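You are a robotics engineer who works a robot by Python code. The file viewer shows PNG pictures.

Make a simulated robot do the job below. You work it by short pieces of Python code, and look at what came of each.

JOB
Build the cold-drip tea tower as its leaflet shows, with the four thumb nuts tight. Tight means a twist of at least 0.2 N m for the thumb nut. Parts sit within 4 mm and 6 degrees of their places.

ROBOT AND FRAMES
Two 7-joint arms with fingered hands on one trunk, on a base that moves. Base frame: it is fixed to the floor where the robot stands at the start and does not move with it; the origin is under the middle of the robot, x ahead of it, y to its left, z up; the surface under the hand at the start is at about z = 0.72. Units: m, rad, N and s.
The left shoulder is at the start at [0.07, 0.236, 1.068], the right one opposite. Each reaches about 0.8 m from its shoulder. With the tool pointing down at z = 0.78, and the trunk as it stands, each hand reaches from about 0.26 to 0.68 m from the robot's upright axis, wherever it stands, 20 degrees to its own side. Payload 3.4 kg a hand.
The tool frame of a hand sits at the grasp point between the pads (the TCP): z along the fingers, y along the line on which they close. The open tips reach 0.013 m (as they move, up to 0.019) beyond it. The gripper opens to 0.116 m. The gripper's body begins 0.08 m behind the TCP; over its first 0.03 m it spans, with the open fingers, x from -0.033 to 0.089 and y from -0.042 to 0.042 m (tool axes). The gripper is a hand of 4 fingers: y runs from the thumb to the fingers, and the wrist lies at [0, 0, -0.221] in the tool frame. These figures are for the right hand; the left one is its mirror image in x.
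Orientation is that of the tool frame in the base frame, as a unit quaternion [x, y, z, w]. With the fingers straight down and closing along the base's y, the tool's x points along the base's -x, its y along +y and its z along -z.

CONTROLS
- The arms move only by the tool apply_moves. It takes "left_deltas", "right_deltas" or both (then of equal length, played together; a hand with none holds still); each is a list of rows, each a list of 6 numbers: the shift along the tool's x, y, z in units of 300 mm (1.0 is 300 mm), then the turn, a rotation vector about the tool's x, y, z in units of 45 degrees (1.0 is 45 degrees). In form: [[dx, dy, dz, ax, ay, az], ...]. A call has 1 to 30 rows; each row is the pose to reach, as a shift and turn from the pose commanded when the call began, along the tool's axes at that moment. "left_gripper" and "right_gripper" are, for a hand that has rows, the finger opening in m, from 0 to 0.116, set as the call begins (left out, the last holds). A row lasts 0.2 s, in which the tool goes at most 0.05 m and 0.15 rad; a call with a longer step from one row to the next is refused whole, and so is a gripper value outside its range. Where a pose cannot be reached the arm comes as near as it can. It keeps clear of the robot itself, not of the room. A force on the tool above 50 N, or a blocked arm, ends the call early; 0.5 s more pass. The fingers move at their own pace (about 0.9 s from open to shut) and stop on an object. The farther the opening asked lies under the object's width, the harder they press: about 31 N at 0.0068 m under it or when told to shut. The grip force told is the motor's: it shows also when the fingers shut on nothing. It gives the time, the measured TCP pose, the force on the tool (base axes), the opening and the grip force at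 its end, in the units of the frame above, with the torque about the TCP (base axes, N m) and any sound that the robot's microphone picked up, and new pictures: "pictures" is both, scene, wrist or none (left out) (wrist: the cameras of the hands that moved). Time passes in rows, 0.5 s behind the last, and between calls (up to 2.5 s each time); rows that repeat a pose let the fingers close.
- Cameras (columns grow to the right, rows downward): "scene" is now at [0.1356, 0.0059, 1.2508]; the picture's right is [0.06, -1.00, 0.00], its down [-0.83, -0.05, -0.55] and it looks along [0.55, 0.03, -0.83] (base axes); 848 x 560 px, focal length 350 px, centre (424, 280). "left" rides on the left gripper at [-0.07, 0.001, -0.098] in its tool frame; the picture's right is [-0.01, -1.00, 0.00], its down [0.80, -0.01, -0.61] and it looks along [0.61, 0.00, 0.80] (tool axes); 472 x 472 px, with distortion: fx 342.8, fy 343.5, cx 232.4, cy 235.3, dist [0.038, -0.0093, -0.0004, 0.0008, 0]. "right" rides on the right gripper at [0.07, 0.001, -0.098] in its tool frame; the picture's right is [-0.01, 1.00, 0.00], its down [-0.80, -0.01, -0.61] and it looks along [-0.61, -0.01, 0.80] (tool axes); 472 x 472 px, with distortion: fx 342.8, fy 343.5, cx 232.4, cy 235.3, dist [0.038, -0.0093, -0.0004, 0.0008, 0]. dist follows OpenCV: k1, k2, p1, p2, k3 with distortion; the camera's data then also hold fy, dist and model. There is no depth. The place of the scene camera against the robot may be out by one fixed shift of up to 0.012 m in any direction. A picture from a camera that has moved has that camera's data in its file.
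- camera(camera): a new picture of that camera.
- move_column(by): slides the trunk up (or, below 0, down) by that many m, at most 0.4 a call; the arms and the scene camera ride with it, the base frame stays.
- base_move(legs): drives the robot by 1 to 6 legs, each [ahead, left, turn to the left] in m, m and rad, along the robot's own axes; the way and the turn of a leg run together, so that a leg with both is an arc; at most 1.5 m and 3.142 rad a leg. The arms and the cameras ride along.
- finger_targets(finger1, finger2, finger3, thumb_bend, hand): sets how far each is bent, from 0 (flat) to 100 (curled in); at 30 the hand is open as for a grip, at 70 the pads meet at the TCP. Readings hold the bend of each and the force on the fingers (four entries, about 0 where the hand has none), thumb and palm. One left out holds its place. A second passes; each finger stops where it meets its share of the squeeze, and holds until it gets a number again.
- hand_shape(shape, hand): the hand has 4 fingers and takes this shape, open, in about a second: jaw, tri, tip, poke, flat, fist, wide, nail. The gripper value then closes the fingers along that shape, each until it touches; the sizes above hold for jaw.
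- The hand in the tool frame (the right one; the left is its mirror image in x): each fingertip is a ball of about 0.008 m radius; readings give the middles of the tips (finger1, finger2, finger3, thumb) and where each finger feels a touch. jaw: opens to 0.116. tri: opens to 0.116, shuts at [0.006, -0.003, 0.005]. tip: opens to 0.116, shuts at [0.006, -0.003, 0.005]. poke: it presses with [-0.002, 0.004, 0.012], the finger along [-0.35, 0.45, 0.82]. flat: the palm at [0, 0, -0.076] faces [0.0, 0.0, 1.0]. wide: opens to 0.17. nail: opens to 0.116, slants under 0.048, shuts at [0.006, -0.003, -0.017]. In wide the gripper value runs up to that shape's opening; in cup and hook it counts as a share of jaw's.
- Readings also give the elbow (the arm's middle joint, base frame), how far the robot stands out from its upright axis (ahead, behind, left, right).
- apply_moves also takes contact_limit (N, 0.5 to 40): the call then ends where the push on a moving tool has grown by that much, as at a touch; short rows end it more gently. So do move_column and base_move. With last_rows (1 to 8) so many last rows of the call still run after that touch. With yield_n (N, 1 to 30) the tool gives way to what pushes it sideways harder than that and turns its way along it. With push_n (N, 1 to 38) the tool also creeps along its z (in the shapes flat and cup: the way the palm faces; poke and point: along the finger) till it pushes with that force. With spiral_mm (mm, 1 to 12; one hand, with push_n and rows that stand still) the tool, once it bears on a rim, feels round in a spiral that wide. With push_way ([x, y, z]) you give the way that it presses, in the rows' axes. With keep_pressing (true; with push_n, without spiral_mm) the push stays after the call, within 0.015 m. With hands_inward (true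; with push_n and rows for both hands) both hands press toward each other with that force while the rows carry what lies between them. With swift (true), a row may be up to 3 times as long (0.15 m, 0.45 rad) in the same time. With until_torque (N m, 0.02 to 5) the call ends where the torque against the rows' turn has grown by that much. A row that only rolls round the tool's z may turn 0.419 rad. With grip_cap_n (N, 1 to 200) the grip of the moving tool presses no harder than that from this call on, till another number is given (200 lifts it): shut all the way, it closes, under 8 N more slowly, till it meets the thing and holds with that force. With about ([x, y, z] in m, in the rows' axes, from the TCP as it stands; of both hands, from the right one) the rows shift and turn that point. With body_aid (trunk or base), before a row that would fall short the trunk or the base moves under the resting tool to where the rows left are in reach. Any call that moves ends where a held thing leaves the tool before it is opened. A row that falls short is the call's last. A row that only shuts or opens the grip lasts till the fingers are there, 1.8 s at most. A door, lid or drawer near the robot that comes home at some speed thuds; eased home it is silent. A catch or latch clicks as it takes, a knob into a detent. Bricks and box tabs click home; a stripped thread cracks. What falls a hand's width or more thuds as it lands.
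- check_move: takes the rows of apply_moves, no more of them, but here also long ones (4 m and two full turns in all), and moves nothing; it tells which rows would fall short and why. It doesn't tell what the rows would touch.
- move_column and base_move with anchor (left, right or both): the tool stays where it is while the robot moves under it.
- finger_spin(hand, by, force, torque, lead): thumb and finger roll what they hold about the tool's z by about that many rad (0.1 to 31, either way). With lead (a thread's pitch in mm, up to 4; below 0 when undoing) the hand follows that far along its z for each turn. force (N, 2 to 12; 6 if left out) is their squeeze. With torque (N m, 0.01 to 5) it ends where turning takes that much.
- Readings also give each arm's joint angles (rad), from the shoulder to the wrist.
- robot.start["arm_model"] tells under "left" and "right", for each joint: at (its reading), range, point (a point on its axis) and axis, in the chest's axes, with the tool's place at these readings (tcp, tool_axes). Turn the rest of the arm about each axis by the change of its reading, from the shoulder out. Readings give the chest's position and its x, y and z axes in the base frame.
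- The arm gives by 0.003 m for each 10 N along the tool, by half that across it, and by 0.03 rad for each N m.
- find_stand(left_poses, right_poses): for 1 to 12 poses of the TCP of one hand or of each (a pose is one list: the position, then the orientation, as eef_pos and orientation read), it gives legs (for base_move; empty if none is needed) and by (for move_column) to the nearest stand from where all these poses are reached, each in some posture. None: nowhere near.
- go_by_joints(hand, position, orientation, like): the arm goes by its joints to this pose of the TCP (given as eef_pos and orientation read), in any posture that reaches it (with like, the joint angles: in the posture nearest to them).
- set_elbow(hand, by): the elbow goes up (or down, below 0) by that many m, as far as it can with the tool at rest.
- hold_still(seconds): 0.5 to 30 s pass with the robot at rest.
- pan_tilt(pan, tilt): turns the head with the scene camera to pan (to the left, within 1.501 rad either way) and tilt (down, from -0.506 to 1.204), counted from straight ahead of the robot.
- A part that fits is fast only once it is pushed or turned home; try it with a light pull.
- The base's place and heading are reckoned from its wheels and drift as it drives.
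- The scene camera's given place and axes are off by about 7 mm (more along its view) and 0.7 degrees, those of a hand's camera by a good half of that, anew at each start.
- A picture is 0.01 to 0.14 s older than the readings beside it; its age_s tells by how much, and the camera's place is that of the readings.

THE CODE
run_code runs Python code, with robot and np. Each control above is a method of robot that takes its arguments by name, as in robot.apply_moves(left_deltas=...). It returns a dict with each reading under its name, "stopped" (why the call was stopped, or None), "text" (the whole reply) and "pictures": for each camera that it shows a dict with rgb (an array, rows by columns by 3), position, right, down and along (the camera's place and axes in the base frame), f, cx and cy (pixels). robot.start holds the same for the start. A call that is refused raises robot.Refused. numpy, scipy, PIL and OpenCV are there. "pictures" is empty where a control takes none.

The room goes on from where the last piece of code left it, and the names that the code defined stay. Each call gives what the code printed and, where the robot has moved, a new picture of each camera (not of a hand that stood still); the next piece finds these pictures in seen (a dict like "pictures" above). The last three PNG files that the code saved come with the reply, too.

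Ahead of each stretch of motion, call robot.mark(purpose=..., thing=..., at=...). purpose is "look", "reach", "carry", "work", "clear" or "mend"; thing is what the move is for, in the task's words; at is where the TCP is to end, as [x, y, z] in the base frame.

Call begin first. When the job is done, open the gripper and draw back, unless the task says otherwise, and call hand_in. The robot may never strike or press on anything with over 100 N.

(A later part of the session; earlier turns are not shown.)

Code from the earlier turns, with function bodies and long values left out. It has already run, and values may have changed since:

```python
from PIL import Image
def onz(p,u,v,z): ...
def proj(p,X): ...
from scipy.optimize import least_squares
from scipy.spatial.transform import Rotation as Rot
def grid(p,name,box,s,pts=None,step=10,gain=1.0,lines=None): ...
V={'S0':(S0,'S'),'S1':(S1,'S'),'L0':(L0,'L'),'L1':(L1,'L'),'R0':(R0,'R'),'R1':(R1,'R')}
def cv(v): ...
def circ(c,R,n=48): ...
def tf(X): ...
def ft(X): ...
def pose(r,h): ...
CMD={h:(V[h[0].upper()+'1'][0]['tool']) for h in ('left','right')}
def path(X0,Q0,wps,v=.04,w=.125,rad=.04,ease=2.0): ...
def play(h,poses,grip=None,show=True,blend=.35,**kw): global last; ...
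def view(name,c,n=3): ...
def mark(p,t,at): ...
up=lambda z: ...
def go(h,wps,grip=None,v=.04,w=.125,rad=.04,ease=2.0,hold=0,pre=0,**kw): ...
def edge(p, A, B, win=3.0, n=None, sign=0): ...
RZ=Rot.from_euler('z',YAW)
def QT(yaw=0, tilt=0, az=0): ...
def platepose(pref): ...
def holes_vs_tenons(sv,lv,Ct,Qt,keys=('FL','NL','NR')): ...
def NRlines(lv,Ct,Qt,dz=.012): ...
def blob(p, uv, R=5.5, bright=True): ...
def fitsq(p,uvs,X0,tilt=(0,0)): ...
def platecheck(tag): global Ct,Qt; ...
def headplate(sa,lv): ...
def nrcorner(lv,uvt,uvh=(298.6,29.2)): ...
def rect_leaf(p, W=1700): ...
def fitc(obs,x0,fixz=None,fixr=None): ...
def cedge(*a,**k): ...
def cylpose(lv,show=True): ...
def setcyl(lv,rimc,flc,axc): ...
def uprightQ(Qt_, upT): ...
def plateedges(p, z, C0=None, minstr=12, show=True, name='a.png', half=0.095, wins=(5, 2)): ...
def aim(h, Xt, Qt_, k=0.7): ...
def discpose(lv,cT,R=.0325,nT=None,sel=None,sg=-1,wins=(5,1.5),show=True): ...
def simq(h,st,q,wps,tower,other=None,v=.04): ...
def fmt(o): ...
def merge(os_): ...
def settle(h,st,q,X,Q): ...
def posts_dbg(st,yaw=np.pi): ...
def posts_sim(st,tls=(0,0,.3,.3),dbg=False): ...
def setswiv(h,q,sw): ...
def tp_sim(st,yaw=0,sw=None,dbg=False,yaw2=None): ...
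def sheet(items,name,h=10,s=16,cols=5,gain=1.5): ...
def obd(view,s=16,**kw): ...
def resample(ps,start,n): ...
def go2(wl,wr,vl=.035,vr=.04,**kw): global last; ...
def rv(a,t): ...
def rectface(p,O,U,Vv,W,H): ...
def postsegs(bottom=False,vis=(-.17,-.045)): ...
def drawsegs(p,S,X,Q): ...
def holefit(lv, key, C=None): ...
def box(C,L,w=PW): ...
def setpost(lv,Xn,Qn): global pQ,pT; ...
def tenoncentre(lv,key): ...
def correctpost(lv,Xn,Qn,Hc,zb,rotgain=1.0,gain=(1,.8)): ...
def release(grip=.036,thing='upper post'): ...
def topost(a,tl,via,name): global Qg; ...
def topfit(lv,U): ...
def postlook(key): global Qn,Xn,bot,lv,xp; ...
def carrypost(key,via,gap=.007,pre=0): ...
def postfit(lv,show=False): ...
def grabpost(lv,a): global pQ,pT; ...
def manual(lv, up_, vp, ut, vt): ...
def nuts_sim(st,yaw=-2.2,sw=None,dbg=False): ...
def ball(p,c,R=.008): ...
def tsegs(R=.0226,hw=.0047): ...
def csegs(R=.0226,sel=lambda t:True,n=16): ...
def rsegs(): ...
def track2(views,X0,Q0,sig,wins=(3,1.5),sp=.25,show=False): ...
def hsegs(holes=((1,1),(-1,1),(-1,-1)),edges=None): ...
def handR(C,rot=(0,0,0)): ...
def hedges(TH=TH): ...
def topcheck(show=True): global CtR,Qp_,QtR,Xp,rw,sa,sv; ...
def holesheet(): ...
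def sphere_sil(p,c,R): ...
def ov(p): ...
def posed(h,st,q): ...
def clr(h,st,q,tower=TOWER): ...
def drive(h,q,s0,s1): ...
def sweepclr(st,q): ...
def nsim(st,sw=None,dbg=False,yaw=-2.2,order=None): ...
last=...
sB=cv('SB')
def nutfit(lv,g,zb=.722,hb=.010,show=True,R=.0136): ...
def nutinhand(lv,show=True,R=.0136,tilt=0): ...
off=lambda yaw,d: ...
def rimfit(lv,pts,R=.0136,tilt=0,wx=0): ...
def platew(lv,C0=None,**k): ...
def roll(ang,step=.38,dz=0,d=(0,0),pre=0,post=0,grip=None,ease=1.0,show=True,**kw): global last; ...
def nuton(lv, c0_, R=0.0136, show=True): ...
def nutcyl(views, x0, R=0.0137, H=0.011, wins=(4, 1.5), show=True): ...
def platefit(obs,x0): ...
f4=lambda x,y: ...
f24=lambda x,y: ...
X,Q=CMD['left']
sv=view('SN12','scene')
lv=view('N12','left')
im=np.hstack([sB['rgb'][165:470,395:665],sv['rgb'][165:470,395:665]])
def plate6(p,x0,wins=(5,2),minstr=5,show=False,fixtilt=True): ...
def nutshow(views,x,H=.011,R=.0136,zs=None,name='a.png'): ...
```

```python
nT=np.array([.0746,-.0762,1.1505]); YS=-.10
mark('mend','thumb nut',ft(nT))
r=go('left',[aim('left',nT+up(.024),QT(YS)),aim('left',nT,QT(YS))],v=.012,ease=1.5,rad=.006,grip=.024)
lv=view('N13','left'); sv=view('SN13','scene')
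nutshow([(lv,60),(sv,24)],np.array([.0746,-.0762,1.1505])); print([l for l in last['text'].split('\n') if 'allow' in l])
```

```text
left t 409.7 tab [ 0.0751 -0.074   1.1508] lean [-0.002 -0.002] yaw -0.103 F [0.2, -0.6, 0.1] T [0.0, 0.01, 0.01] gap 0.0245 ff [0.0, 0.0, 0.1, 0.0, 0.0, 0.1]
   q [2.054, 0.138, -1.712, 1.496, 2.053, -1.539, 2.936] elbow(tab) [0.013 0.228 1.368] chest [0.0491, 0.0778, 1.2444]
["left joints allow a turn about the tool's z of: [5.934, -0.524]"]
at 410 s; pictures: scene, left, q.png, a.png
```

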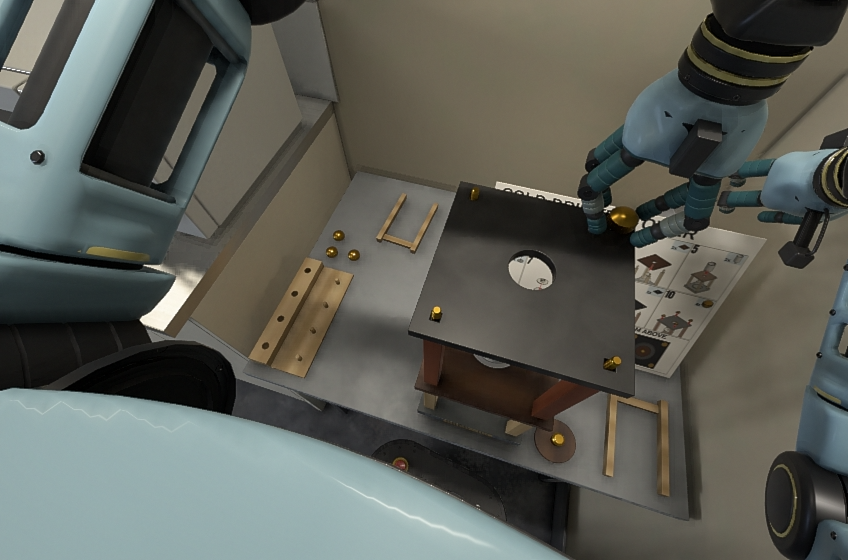

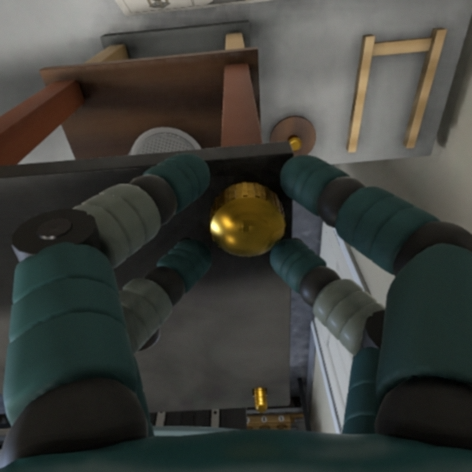

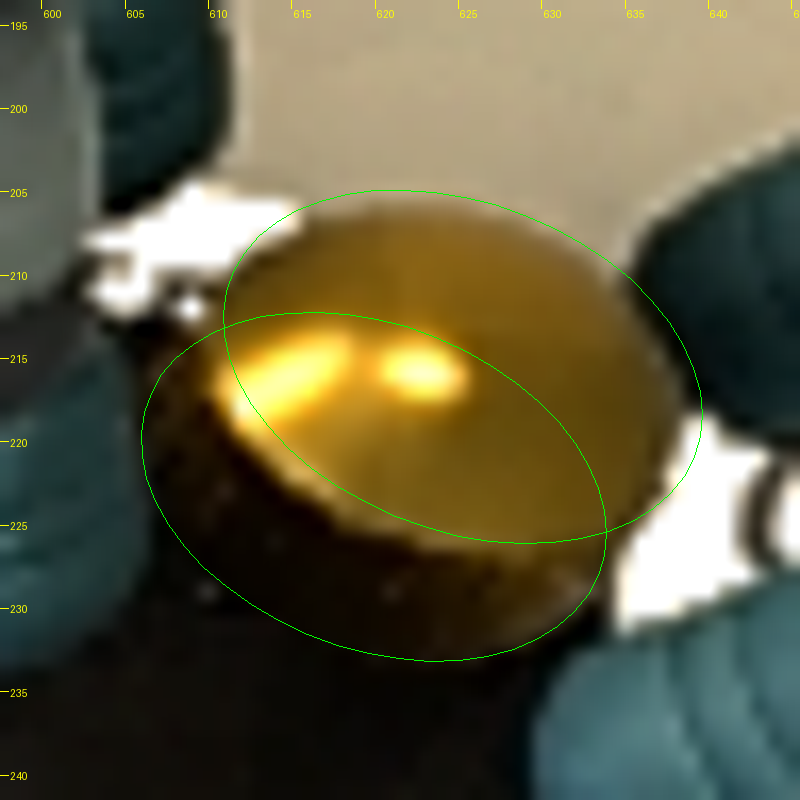

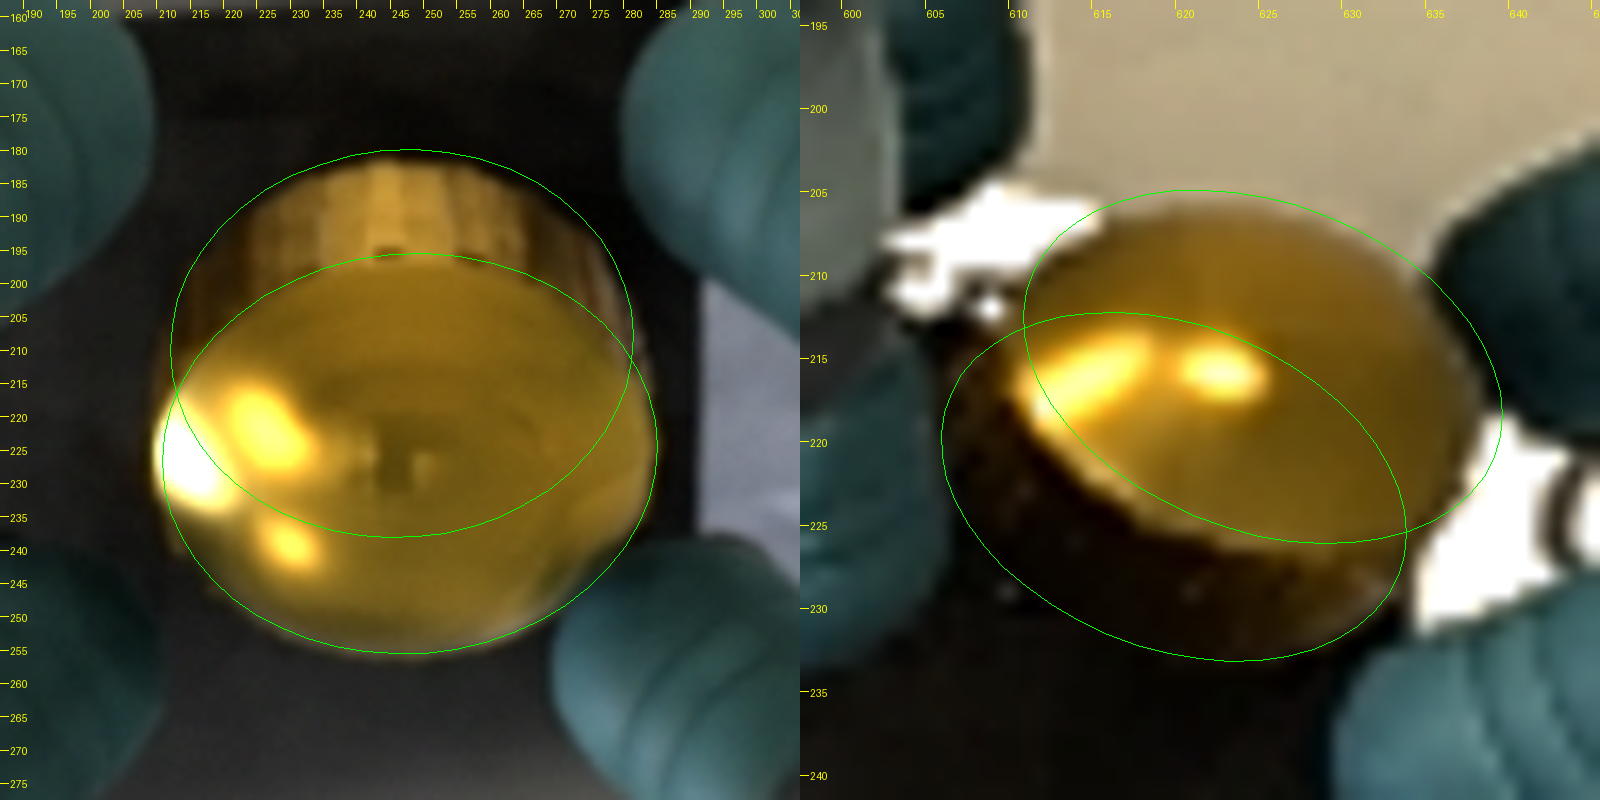

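```python
def prof(ang,step,ease=1.0):
    n=max(1,int(np.ceil(abs(ang)/step+ease))); k=np.arange(n)+.5; sp=np.minimum(1,np.minimum(k,n-k)/max(ease,1e-6)+.1); return np.cumsum(sp)/sp.sum()
def twist(seq,grip=None,show=True,**kw):
    """seq: list of (shift in the base frame, clockwise turn)"""
    global last
    X0,Q0=CMD['left']; R_=[[*map(float,Q0.inv().apply(s)/.3),0.,0.,float(a/(np.pi/4))] for s,a in seq]
    a={'left_deltas':R_}
    if grip is not None: a['left_gripper']=float(grip)
    y0=pose(last,'left')[1]; q7=last['left_joint angles'][6]
    last=r=robot.apply_moves(**a,**kw); X,Q=pose(r,'left')
    CMD['left']=(X,Q) if r['stopped'] else (X0+seq[-1][0],Q0*Rot.from_rotvec([0,0,seq[-1][1]]))
    if show:
        z=RZ.inv().apply(Q.apply([0,0,1]))
        print('t',r['clock'],tf(X).round(4),'lean',z[:2].round(3),'dJ7 %.2f J7 %.2f'%(q7-r['left_joint angles'][6],r['left_joint angles'][6]),'F',r['left_wrist_force'],'T',r['left_ft_torque'],'ff',r['left_finger forces'][:4],'|',r['stopped'] or '',[l for l in r['text'].split('\n') if 'sound' in l.lower() or 'touch' in l])
    return r
def corrto(T,k=.8):
    X,_=pose(last,'left'); return k*(ft(T)-X)
def fwd(T,ang=5.7,sink=.001,step=.41,tq=.12,pre=3):
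    s=corrto(T)
    return twist([(s,0)]*pre+[(s+up(-sink*u),ang*u) for u in prof(ang,step)],grip=0.0,until_torque=tq)
def back(T,ang=5.7,rise=.004,step=.41,grip=.022,tq=.12):
    s=corrto(T); h=s+up(rise)
    return twist([(h,0)]*2+[(h,-ang*u) for u in prof(ang,step)]+[(s+up(rise*.4),-ang),(s,-ang)],grip=grip,until_torque=tq)
mark('work','thumb nut',ft([.0746,-.0758,1.148]))
T_=np.array([.0746,-.0758,1.1505])
try:
    r=fwd(T_)
except robot.Refused as e: print(e)
```

```text
t 413.9 [ 0.0758 -0.0751  1.1479] lean [ 0.003 -0.001] dJ7 5.61 J7 -2.67 F [0.5, 0.6, -0.4] T [-0.01, 0.03, 0.01] ff [0.0, 0.0, 0.0, 0.1] |  []
at 414 s; pictures: scene, left
```

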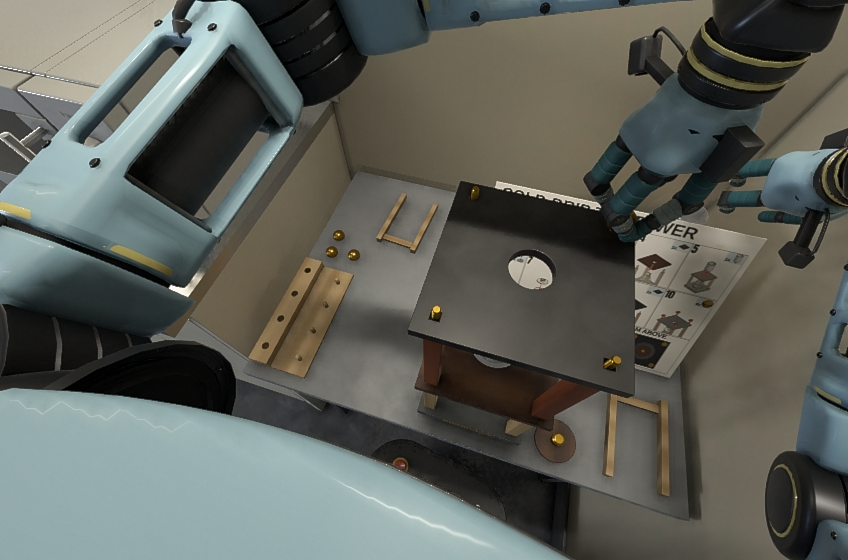

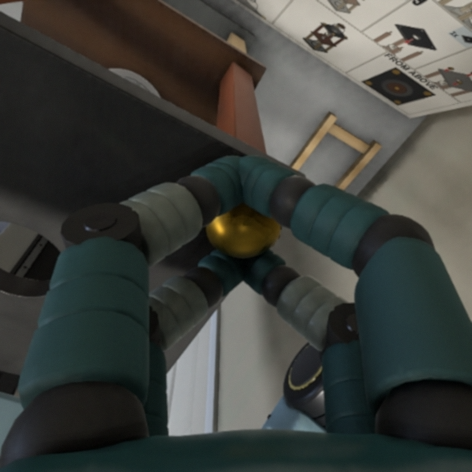

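```python
def back(dz=0,ang=5.7,rise=.0045,step=.41,grip=.022,tq=.12):
    s=up(dz); h=s+up(rise)
    return twist([(h,0)]*2+[(h,-ang*u) for u in prof(ang,step)]+[(s+up(rise*.4),-ang),(s,-ang)],grip=grip,until_torque=tq)
def nuth(name,z0,c,show=False):
    # the nut's top rim height from the hand camera: far silhouette and near top edge, axis taken as known
    lv=view(name,'left'); x=np.array([*c[:2],z0]); cam=tf(lv['position']); az=np.arctan2(cam[1]-x[1],cam[0]-x[0])
    for w in(5,2):
        obs=[(e,0) for e in cedge(lv,ft(x),.0136,w,-1,n=40,sel=lambda t:-.75<np.cos(t-az)<.15)]+[(e,-.0105) for e in cedge(lv,ft(x+up(-.0105)),.0136,w,-1,n=40,sel=lambda t:np.cos(t-az)>.6)]
        u_=np.array([-np.sin(az),np.cos(az),0])
        f=lambda p:np.array([*c[:2],p[0]])+p[1]*u_
        s=least_squares(lambda p:np.array([np.linalg.norm(tf(onz(lv,*e,p[0]+dz))[:2]-f(p)[:2])-.0136 for e,dz in obs])*1e3,[x[2],0],x_scale=1e-3,loss='cauchy',f_scale=.25); x=f(s.x)
    print('   nut top z %.4f side %.4f inl %d/%d'%(x[2],s.x[1],(np.abs(s.fun)<.4).sum(),len(obs)))
    if show: nutshow([(lv,60)],x,H=.0105)
    return x
r=back()
x=nuth('N14',1.150,T_,show=True)
V['Ntmp']=V['N13']; lv=cv('N13')
```

```text
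t 418.2 [ 0.0759 -0.0748  1.148 ] lean [-0.002 -0.   ] dJ7 -5.55 J7 2.87 F [0.5, 0.1, 0.1] T [0.0, 0.01, -0.02] ff [0.0, 0.0, 0.0, 0.0] |  []
   nut top z 1.1487 side -0.0007 inl 20/25
at 418 s; pictures: scene, left, q.png, a.png
```

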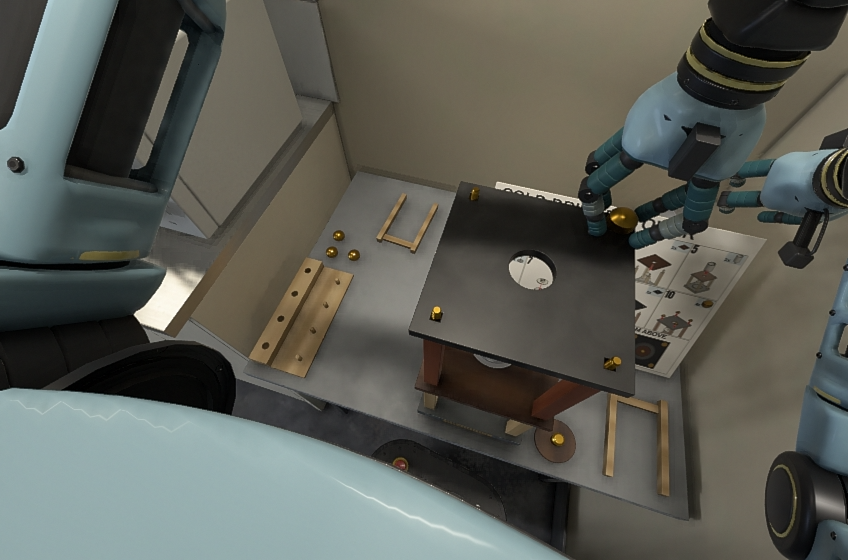

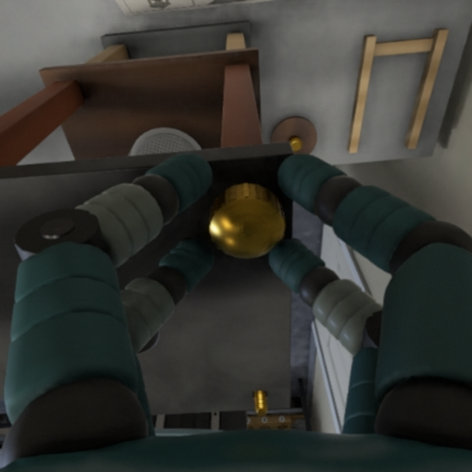

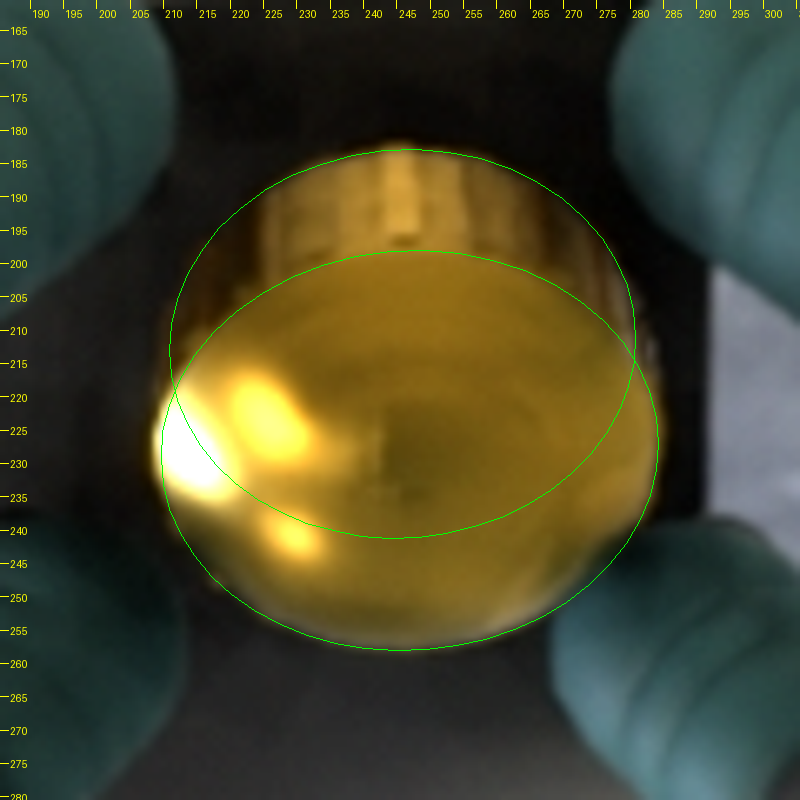

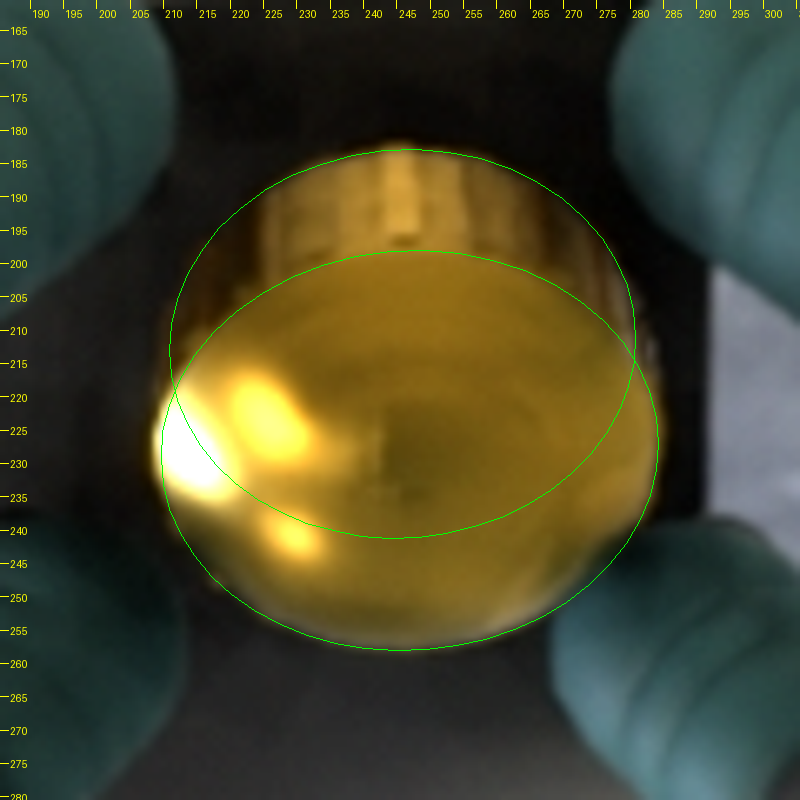

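```python
def headnut(c,z0,show=False,name='SNh'):
    sv=view(name,'scene',n=2); import io,contextlib
    with contextlib.redirect_stdout(io.StringIO()): p=plate6(sv,[-.0004,-.0004,1.130,.004])
    x=np.array([c[0]+p[0]+.0004,c[1]+p[1]+.0004,z0]); cam=tf(sv['position']); az=np.arctan2(cam[1]-x[1],cam[0]-x[0])
    for w in(2.5,1.5):
        obs=cedge(sv,ft(x),.0136,w,0,n=32,sel=lambda t:abs(np.cos(t-az))>.6)
        s=least_squares(lambda z:np.array([np.linalg.norm(tf(onz(sv,*e,z[0]))[:2]-x[:2])-.0136 for e in obs])*1e3,[x[2]],x_scale=1e-3,loss='cauchy',f_scale=.25); x[2]=s.x[0]
    print('   plate',p.round(4),'nut top above plate %.4f'%(x[2]-p[2]),'inl',(np.abs(s.fun)<.4).sum(),len(obs))
    if show: nutshow([(sv,24)],x,H=.0105)
    return p,x
def safe():
    return (not last['stopped']) and np.linalg.norm(last['left_wrist_force'])<4 and max(last['left_finger forces'])<2.5
def rundown(T,zh,nmax=4,ang=5.7):
    for i in range(nmax):
        fwd(T,ang=ang,sink=0)
        if not safe(): return 'fwd',zh
        back(ang=ang)
        p,x=headnut(T,zh-.001); zh=x[2]
        if not safe() or np.abs(p[:2]).max()>.003: return 'back',zh
    return 'n',zh
p,x=headnut(T_,1.148)
T_[2]=1.1482
why,zh=rundown(T_,x[2],3); print(why)
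x=nuth('N15',1.146,T_,show=True)
```

```text
plate [-0.0001 -0.0006  1.1302  0.0035] nut top above plate 0.0178 inl 13 18
t 423.0 [ 0.0723 -0.0769  1.1485] lean [-0.004  0.001] dJ7 5.54 J7 -2.67 F [0.7, 0.5, -0.7] T [-0.01, 0.0, 0.02] ff [0.0, 0.1, 0.1, 0.0] |  []
t 428.0 [ 0.0753 -0.077   1.1486] lean [-0.006 -0.   ] dJ7 -5.54 J7 2.87 F [0.4, 0.7, -0.3] T [-0.02, 0.01, 0.02] ff [0.1, 0.1, 0.0, 0.0] |  []
   plate [ 0.0003 -0.0014  1.1303 -0.0015] nut top above plate 0.0159 inl 11 18
t 432.7 [ 0.074  -0.0753  1.1483] lean [ 0.004 -0.001] dJ7 5.54 J7 -2.67 F [0.2, -0.2, 0.0] T [0.03, -0.01, 0.02] ff [0.0, 0.1, 0.0, 0.0] |  []
t 437.7 [ 0.0721 -0.0761  1.1478] lean [-0.004 -0.004] dJ7 -5.54 J7 2.87 F [0.0, 0.5, 0.3] T [-0.04, -0.07, -0.01] ff [0.1, 0.1, 0.0, 0.0] |  []
   plate [-0.0002 -0.0013  1.1302  0.0001] nut top above plate 0.0150 inl 11 18
t 440.8 [ 0.0768 -0.0769  1.1508] lean [-0.004 -0.002] dJ7 3.26 J7 -0.40 F [-0.9, -3.2, 4.1] T [-0.02, 0.03, -0.11] ff [0.0, 0.1, 0.0, 0.0] | stopped in row 14 (left hand): the torque grew by the amount asked; the commanded pose is now the measured one []
fwd
   nut top z 1.1473 side 0.0005 inl 8/15
at 441 s; pictures: scene, left, q.png, a.png
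```

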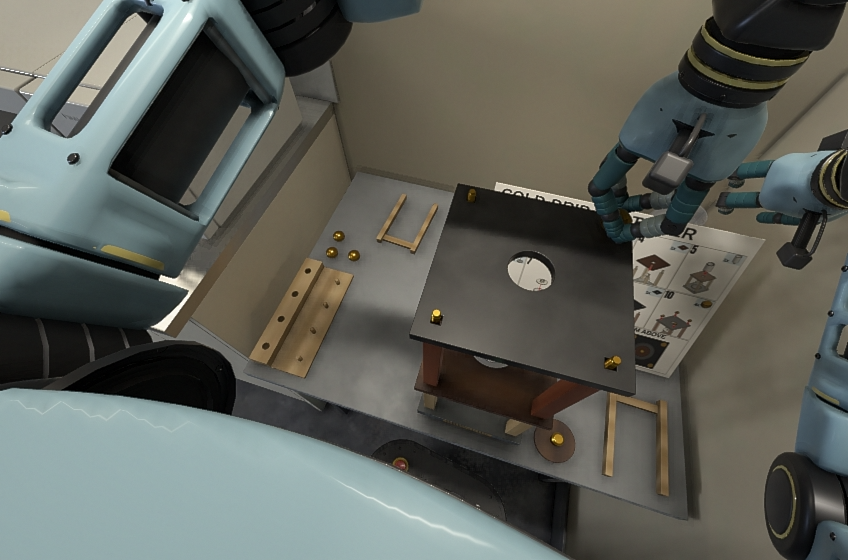

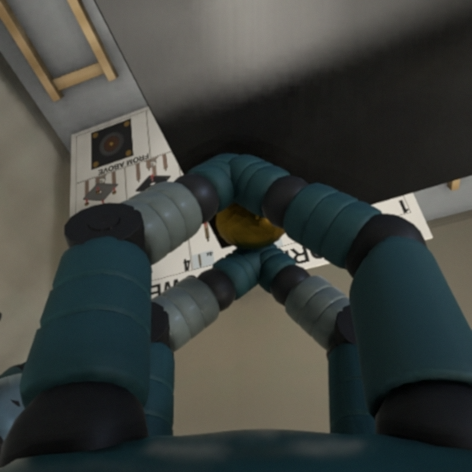

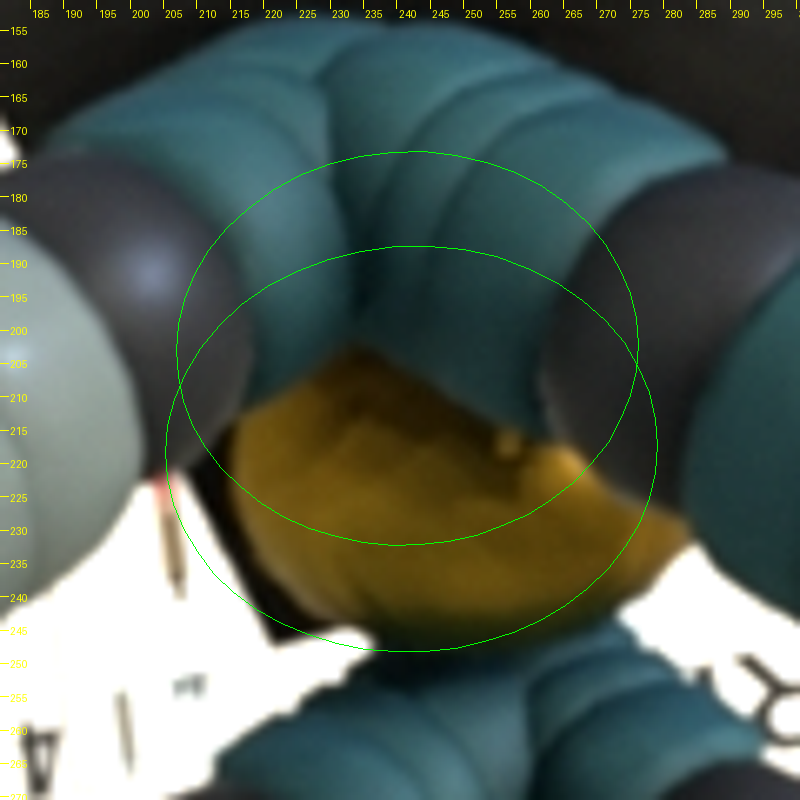

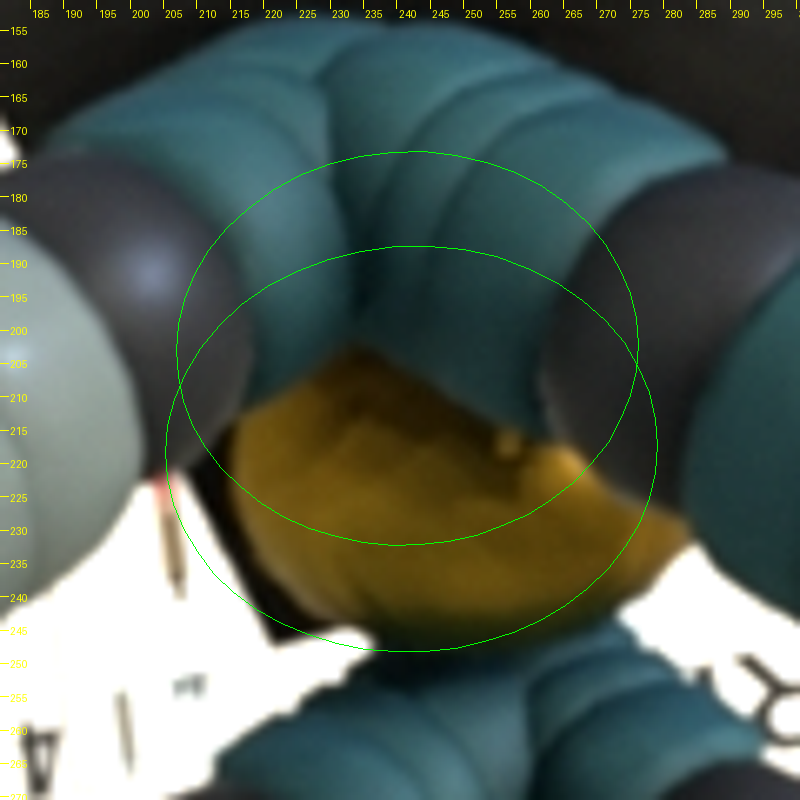

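```python
print(last['text'])
sv=view('SN16','scene'); p=plate6(sv,[-.0004,-.0004,1.130,.01])
for i in range(4):
    r=robot.camera(camera='left'); print(r.get('left_wrist_force'),r.get('left_ft_torque'),list(r.keys())[:6])
```

```text
clock: 440.8
left_eef_pos: [0.4384, -0.0826, 1.1508]
left_orientation: [0.971, -0.241, -0.002, 0.001]
left_wrist_force: [-0.9, -3.2, 4.1]
left_ft_torque: [-0.02, 0.03, -0.11]
left_finger_gap: 0.0001
left_grip_force: 31.3
left_shape: jaw
left_bend: [71.0, 76.0, 70.0, 75.0]
left_finger forces: [0.0, 0.1, 0.0, 0.0, 0.0, 0.0]
left_fingertips: [[-0.0189, 0.0051, 0.005], [0.0186, -0.0024, 0.0003], [0.0195, -0.0066, 0.0046], [-0.0195, 0.0014, 0.0002]]
left_joint angles: [1.88, 0.141, -1.524, 1.491, 1.871, -1.679, -0.396]
left_elbow: [0.4342, 0.2235, 1.3297]
right_eef_pos: [0.5787, -0.3082, 1.0646]
right_orientation: [0.091, 0.943, -0.043, 0.317]
right_wrist_force: [0.3, 0.2, 0.4]
right_ft_torque: [0.01, 0.03, 0.01]
right_finger_gap: 0.0303
right_grip_force: 0.1
right_shape: jaw
right_bend: [60.0, 60.0, 60.0, 60.0]
right_finger forces: [0.0, 0.1, 0.0, 0.0, 0.0, 0.0]
right_fingertips: [[0.0186, 0.023, 0.004], [-0.019, 0.0229, 0.0045], [-0.0195, -0.0233, 0.0053], [0.0187, -0.023, 0.0051]]
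right_joint angles: [0.667, 0.279, -0.241, 1.754, 0.309, -1.688, -1.37]
right_elbow: [0.2039, -0.2829, 1.0531]
left joints allow a turn about the tool's z of: [2.618, -3.84]
trunk travel left (down, up): [-0.753, 0.187]
robot x, y, heading: [0.0494, 0.0811, -0.289]
stands out: [0.653, 0.263, 0.303, 0.369]
chest position: [0.0492, 0.0775, 1.2444]
chest axes: [[0.9589, -0.2838, -0.0027], [0.2838, 0.9589, 0.0011], [0.0023, -0.0018, 1.0]]
head pan, tilt: [0.452, 1.049]
stopped in row 14 (left hand): the torque grew by the amount asked; the commanded pose is now the measured one
plate6 [-0.001  -0.0004  1.1304  0.026 ] [14, 21, 22, 15] 19
None None ['stopped', 'text', 'taken', 'pictures']
None None ['stopped', 'text', 'taken', 'pictures']
None None ['stopped', 'text', 'taken', 'pictures']
None None ['stopped', 'text', 'taken', 'pictures']
at 441 s; pictures: none, as the robot has not moved
```

```python
s=corrto(np.array([.0746,-.0762,1.149]),.6)
r=twist([(0*s,0),(0*s,0),(s*.5,0),(s,0)],grip=.022)
x=nuth('N17',1.146,T_,show=True); lv=cv('N17'); grid(lv,'b.png',(170,130,320,290),6,gain=2.5)
p,xh=headnut(T_,1.144); plate6(lv,[0,0,1.132,.004])
```

```text
t 443.4 [ 0.0734 -0.075   1.1485] lean [-0.006  0.001] dJ7 -0.01 J7 -0.39 F [0.2, 0.0, 1.0] T [0.01, 0.01, 0.01] ff [0.0, 0.0, 0.0, 0.0] |  []
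   nut top z 1.1484 side -0.0000 inl 16/23
   plate [ 0.0003 -0.0012  1.13   -0.002 ] nut top above plate 0.0152 inl 9 18
plate6 [-0.0925  0.0397  1.2499  0.0027] [0, 0, 0, 0] 0
at 443 s; pictures: scene, left, q.png, a.png, b.png
```

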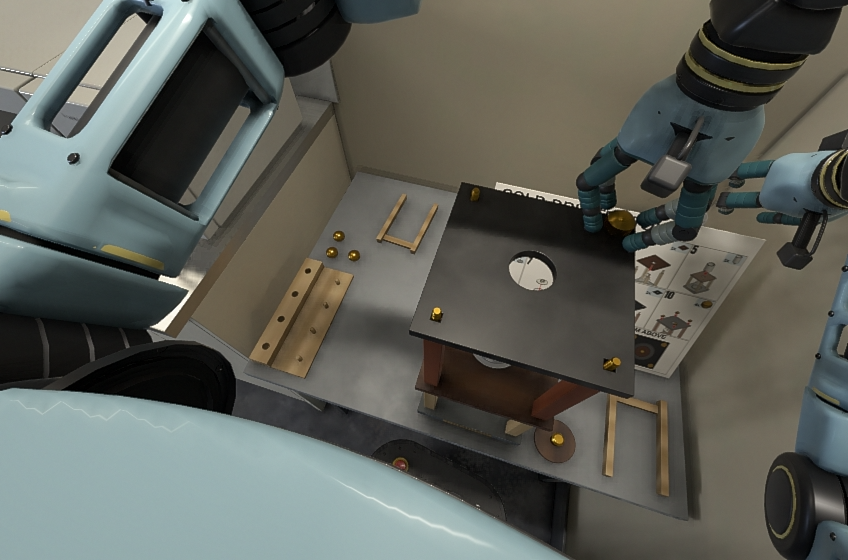

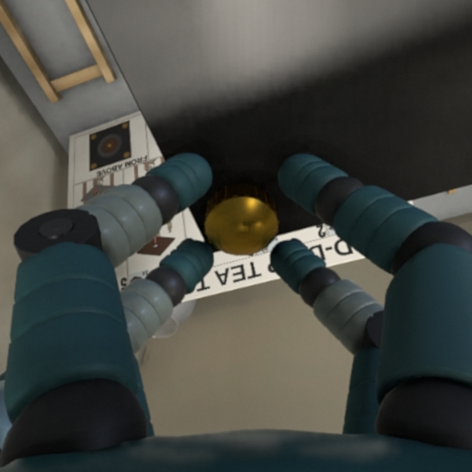

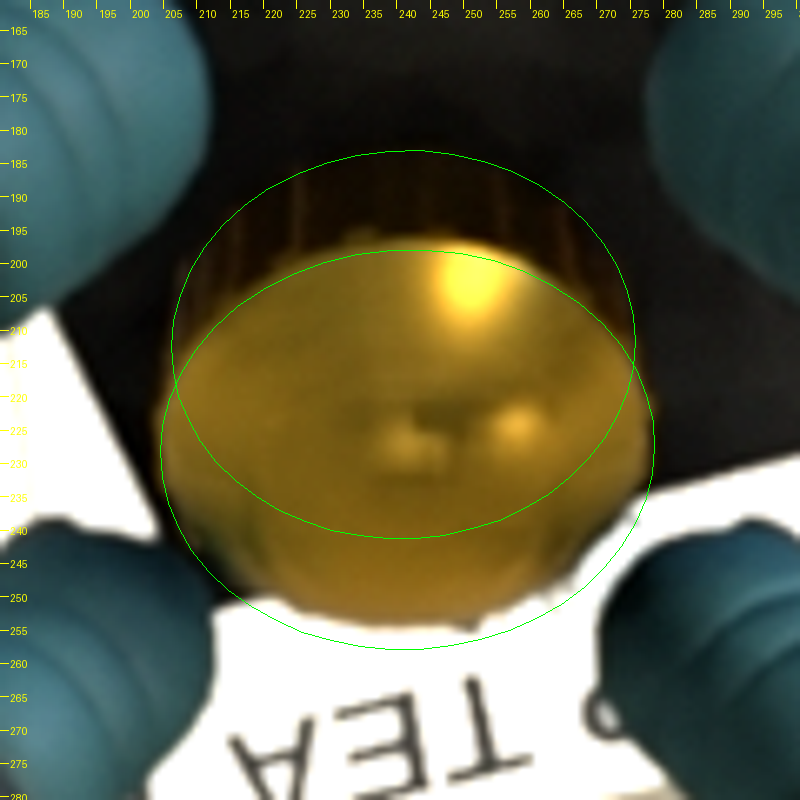

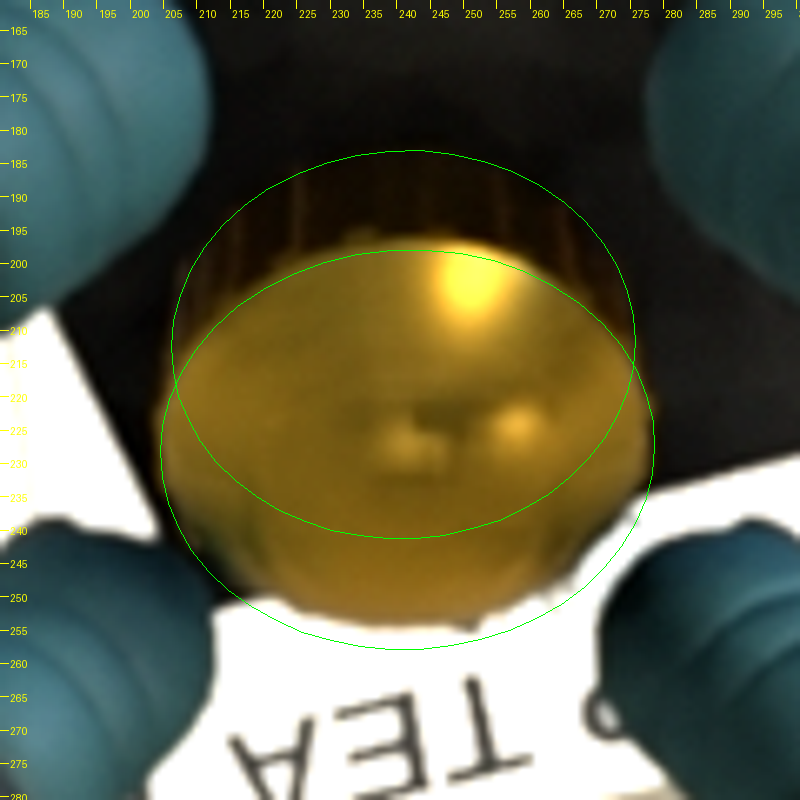

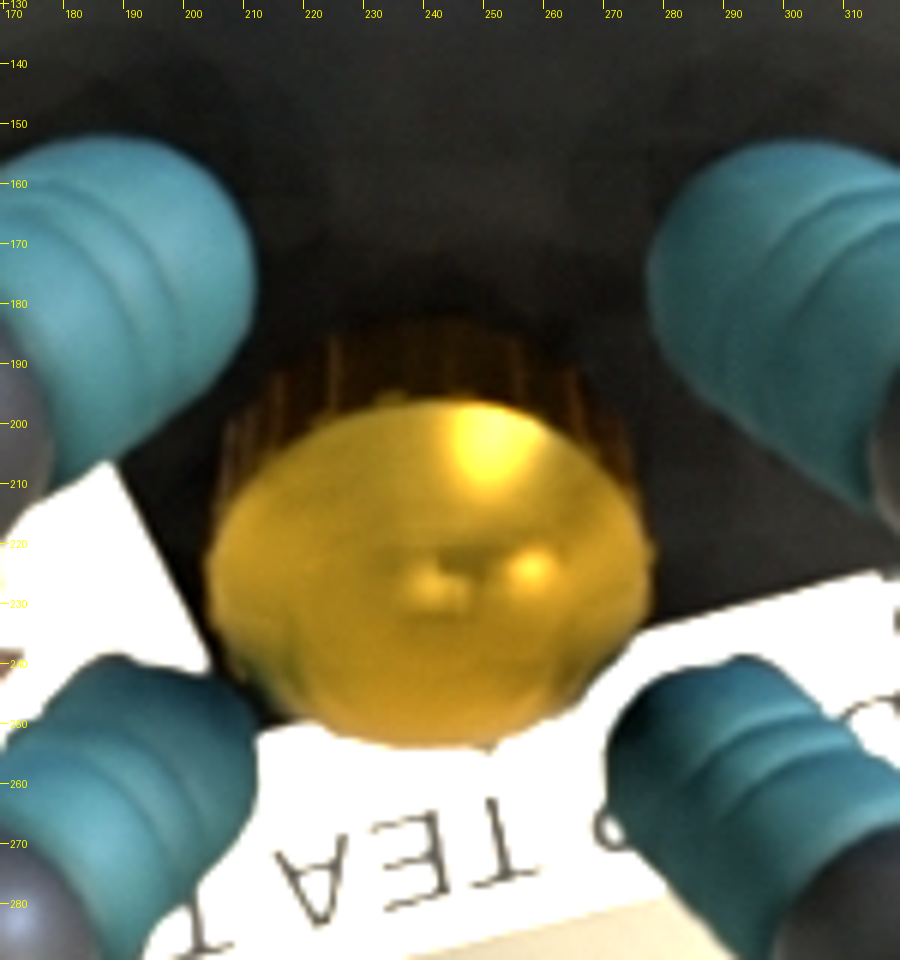

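```python
s=corrto(np.array([.0746,-.0762,1.1478]),.7)
r=twist([(s,0)]*4+[(s,a) for a in np.arange(.04,.53,.04)]+[(s,.52)]*2,grip=0.0,until_torque=.3)
print(last['left_bend'],last['left_fingertips'],last.get('left_mean force'))
sv=view('SN18','scene'); p=plate6(sv,[-.0004,-.0004,1.130,-.01],wins=(8,4,2))
```

```text
t 447.9 [ 0.0748 -0.0766  1.1478] lean [-0.009 -0.001] dJ7 0.51 J7 -0.89 F [0.3, -0.5, -0.5] T [0.06, 0.03, 0.1] ff [0.0, 0.0, 0.0, 0.0] |  []
[71.0, 72.0, 73.0, 74.0] [[-0.0188, 0.0054, 0.0052], [0.0192, 0.0036, 0.0032], [0.0186, -0.0017, 0.0035], [-0.0189, 0.0025, 0.0008]] [-0.1, -0.78, 0.09]
plate6 [ 0.0006 -0.0005  1.1301 -0.0106] [14, 22, 22, 12] 19
at 448 s; pictures: scene, left
```

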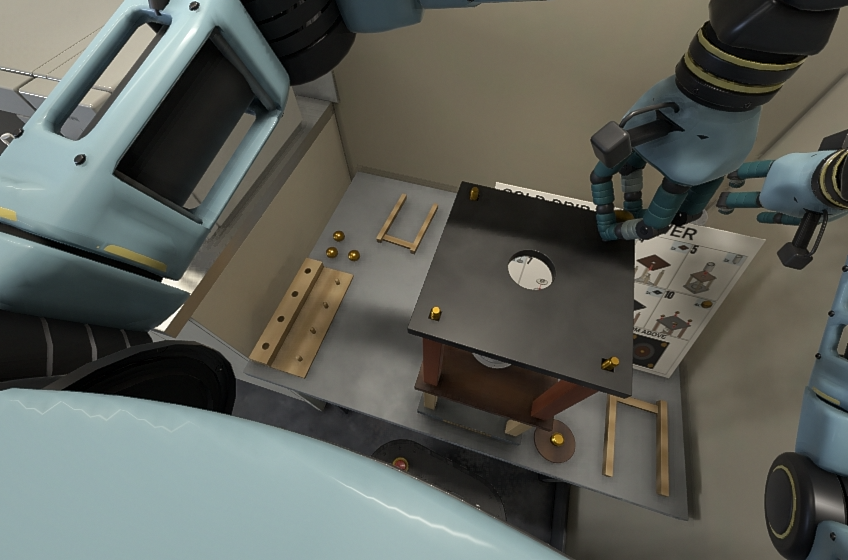

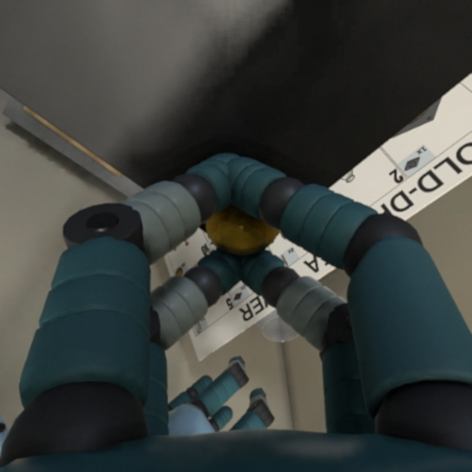

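```python
z0=np.zeros(3)
r=twist([(z0,a) for a in np.arange(.04,.53,.04)]+[(z0,.52)]*2,until_torque=.2)
print(last['left_bend'],last['left_fingertips'],last.get('left_mean force'))
sv=view('SN19','scene'); p=plate6(sv,[-.0004,-.0004,1.130,-.02],wins=(8,4,2))
```

```text
t 451.0 [ 0.0735 -0.0762  1.1494] lean [-0.004 -0.002] dJ7 0.51 J7 -1.41 F [-1.7, -0.7, 2.8] T [0.01, -0.01, -0.01] ff [0.1, 0.0, 0.0, 0.0] |  []
[71.0, 72.0, 73.0, 75.0] [[-0.0188, 0.0054, 0.0052], [0.0192, 0.0036, 0.0032], [0.0186, -0.0017, 0.0035], [-0.0189, 0.0016, -0.001]] [-1.36, -0.11, 2.48]
plate6 [ 0.0055 -0.0015  1.1307  0.0028] [0, 22, 21, 8] 13
at 451 s; pictures: scene, left
```

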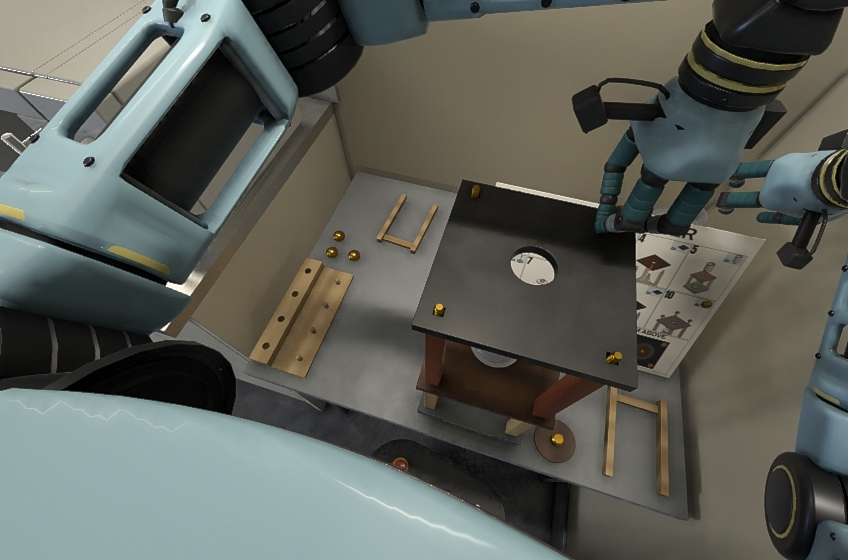

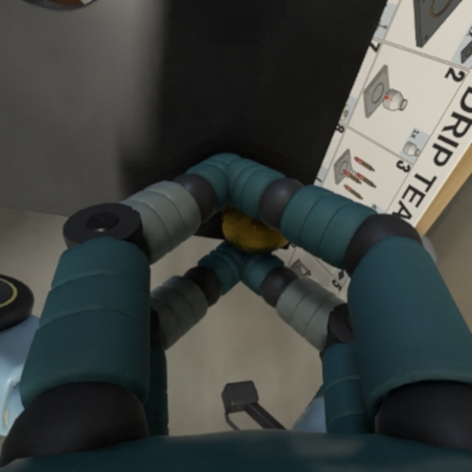

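```python
def yawof(Q):
    x=RZ.inv().apply(Q.apply([-1,0,0])); return np.arctan2(x[1],x[0])
def pinchpos(N,yaw): return np.array(N)+.019*np.array([np.cos(yaw),np.sin(yaw),0])
NF=np.array([.0747,-.0762,1.1485]); X,Q=CMD['left']; y0=yawof(Q); y1=y0+.7; print(y0)
Tp=pinchpos(NF,y1)
ps=[(X+up(.003),Q)]*2+path(X+up(.003),Q,[(ft(Tp+up(.003)),RZ*QT(y1))],v=.006,w=.14,ease=1)+[(ft(Tp+up(.001)),RZ*QT(y1)),(ft(Tp),RZ*QT(y1))]
r=play('left',ps,grip=.038)
lv=view('N20','left'); p,xh=headnut(NF,1.145)
nutshow([(lv,60)],np.array([.0747,-.0762,1.147]),H=.0105)
```

```text
1.7541053388104673
left t 453.8 tab [ 0.0601 -0.0684  1.1505] lean [ 0.01  -0.003] yaw 2.454 F [2.1, -10.7, 9.5] T [-0.03, -0.18, -0.19] gap 0.0342 ff [0.0, 0.1, 13.5, 0.0, 0.0, 0.1]
   q [1.859, 0.185, -1.485, 1.599, 1.848, -1.693, -0.667] elbow(tab) [0.031 0.236 1.328] chest [0.0495, 0.0744, 1.2461]
   | left_touch: [-, -, [0.0144, -0.0152, 0.0014], -]
   plate [-0.0059  0.0013  1.1347  0.0335] nut top above plate 0.0104 inl 3 18
at 454 s; pictures: scene, left, q.png, a.png
```

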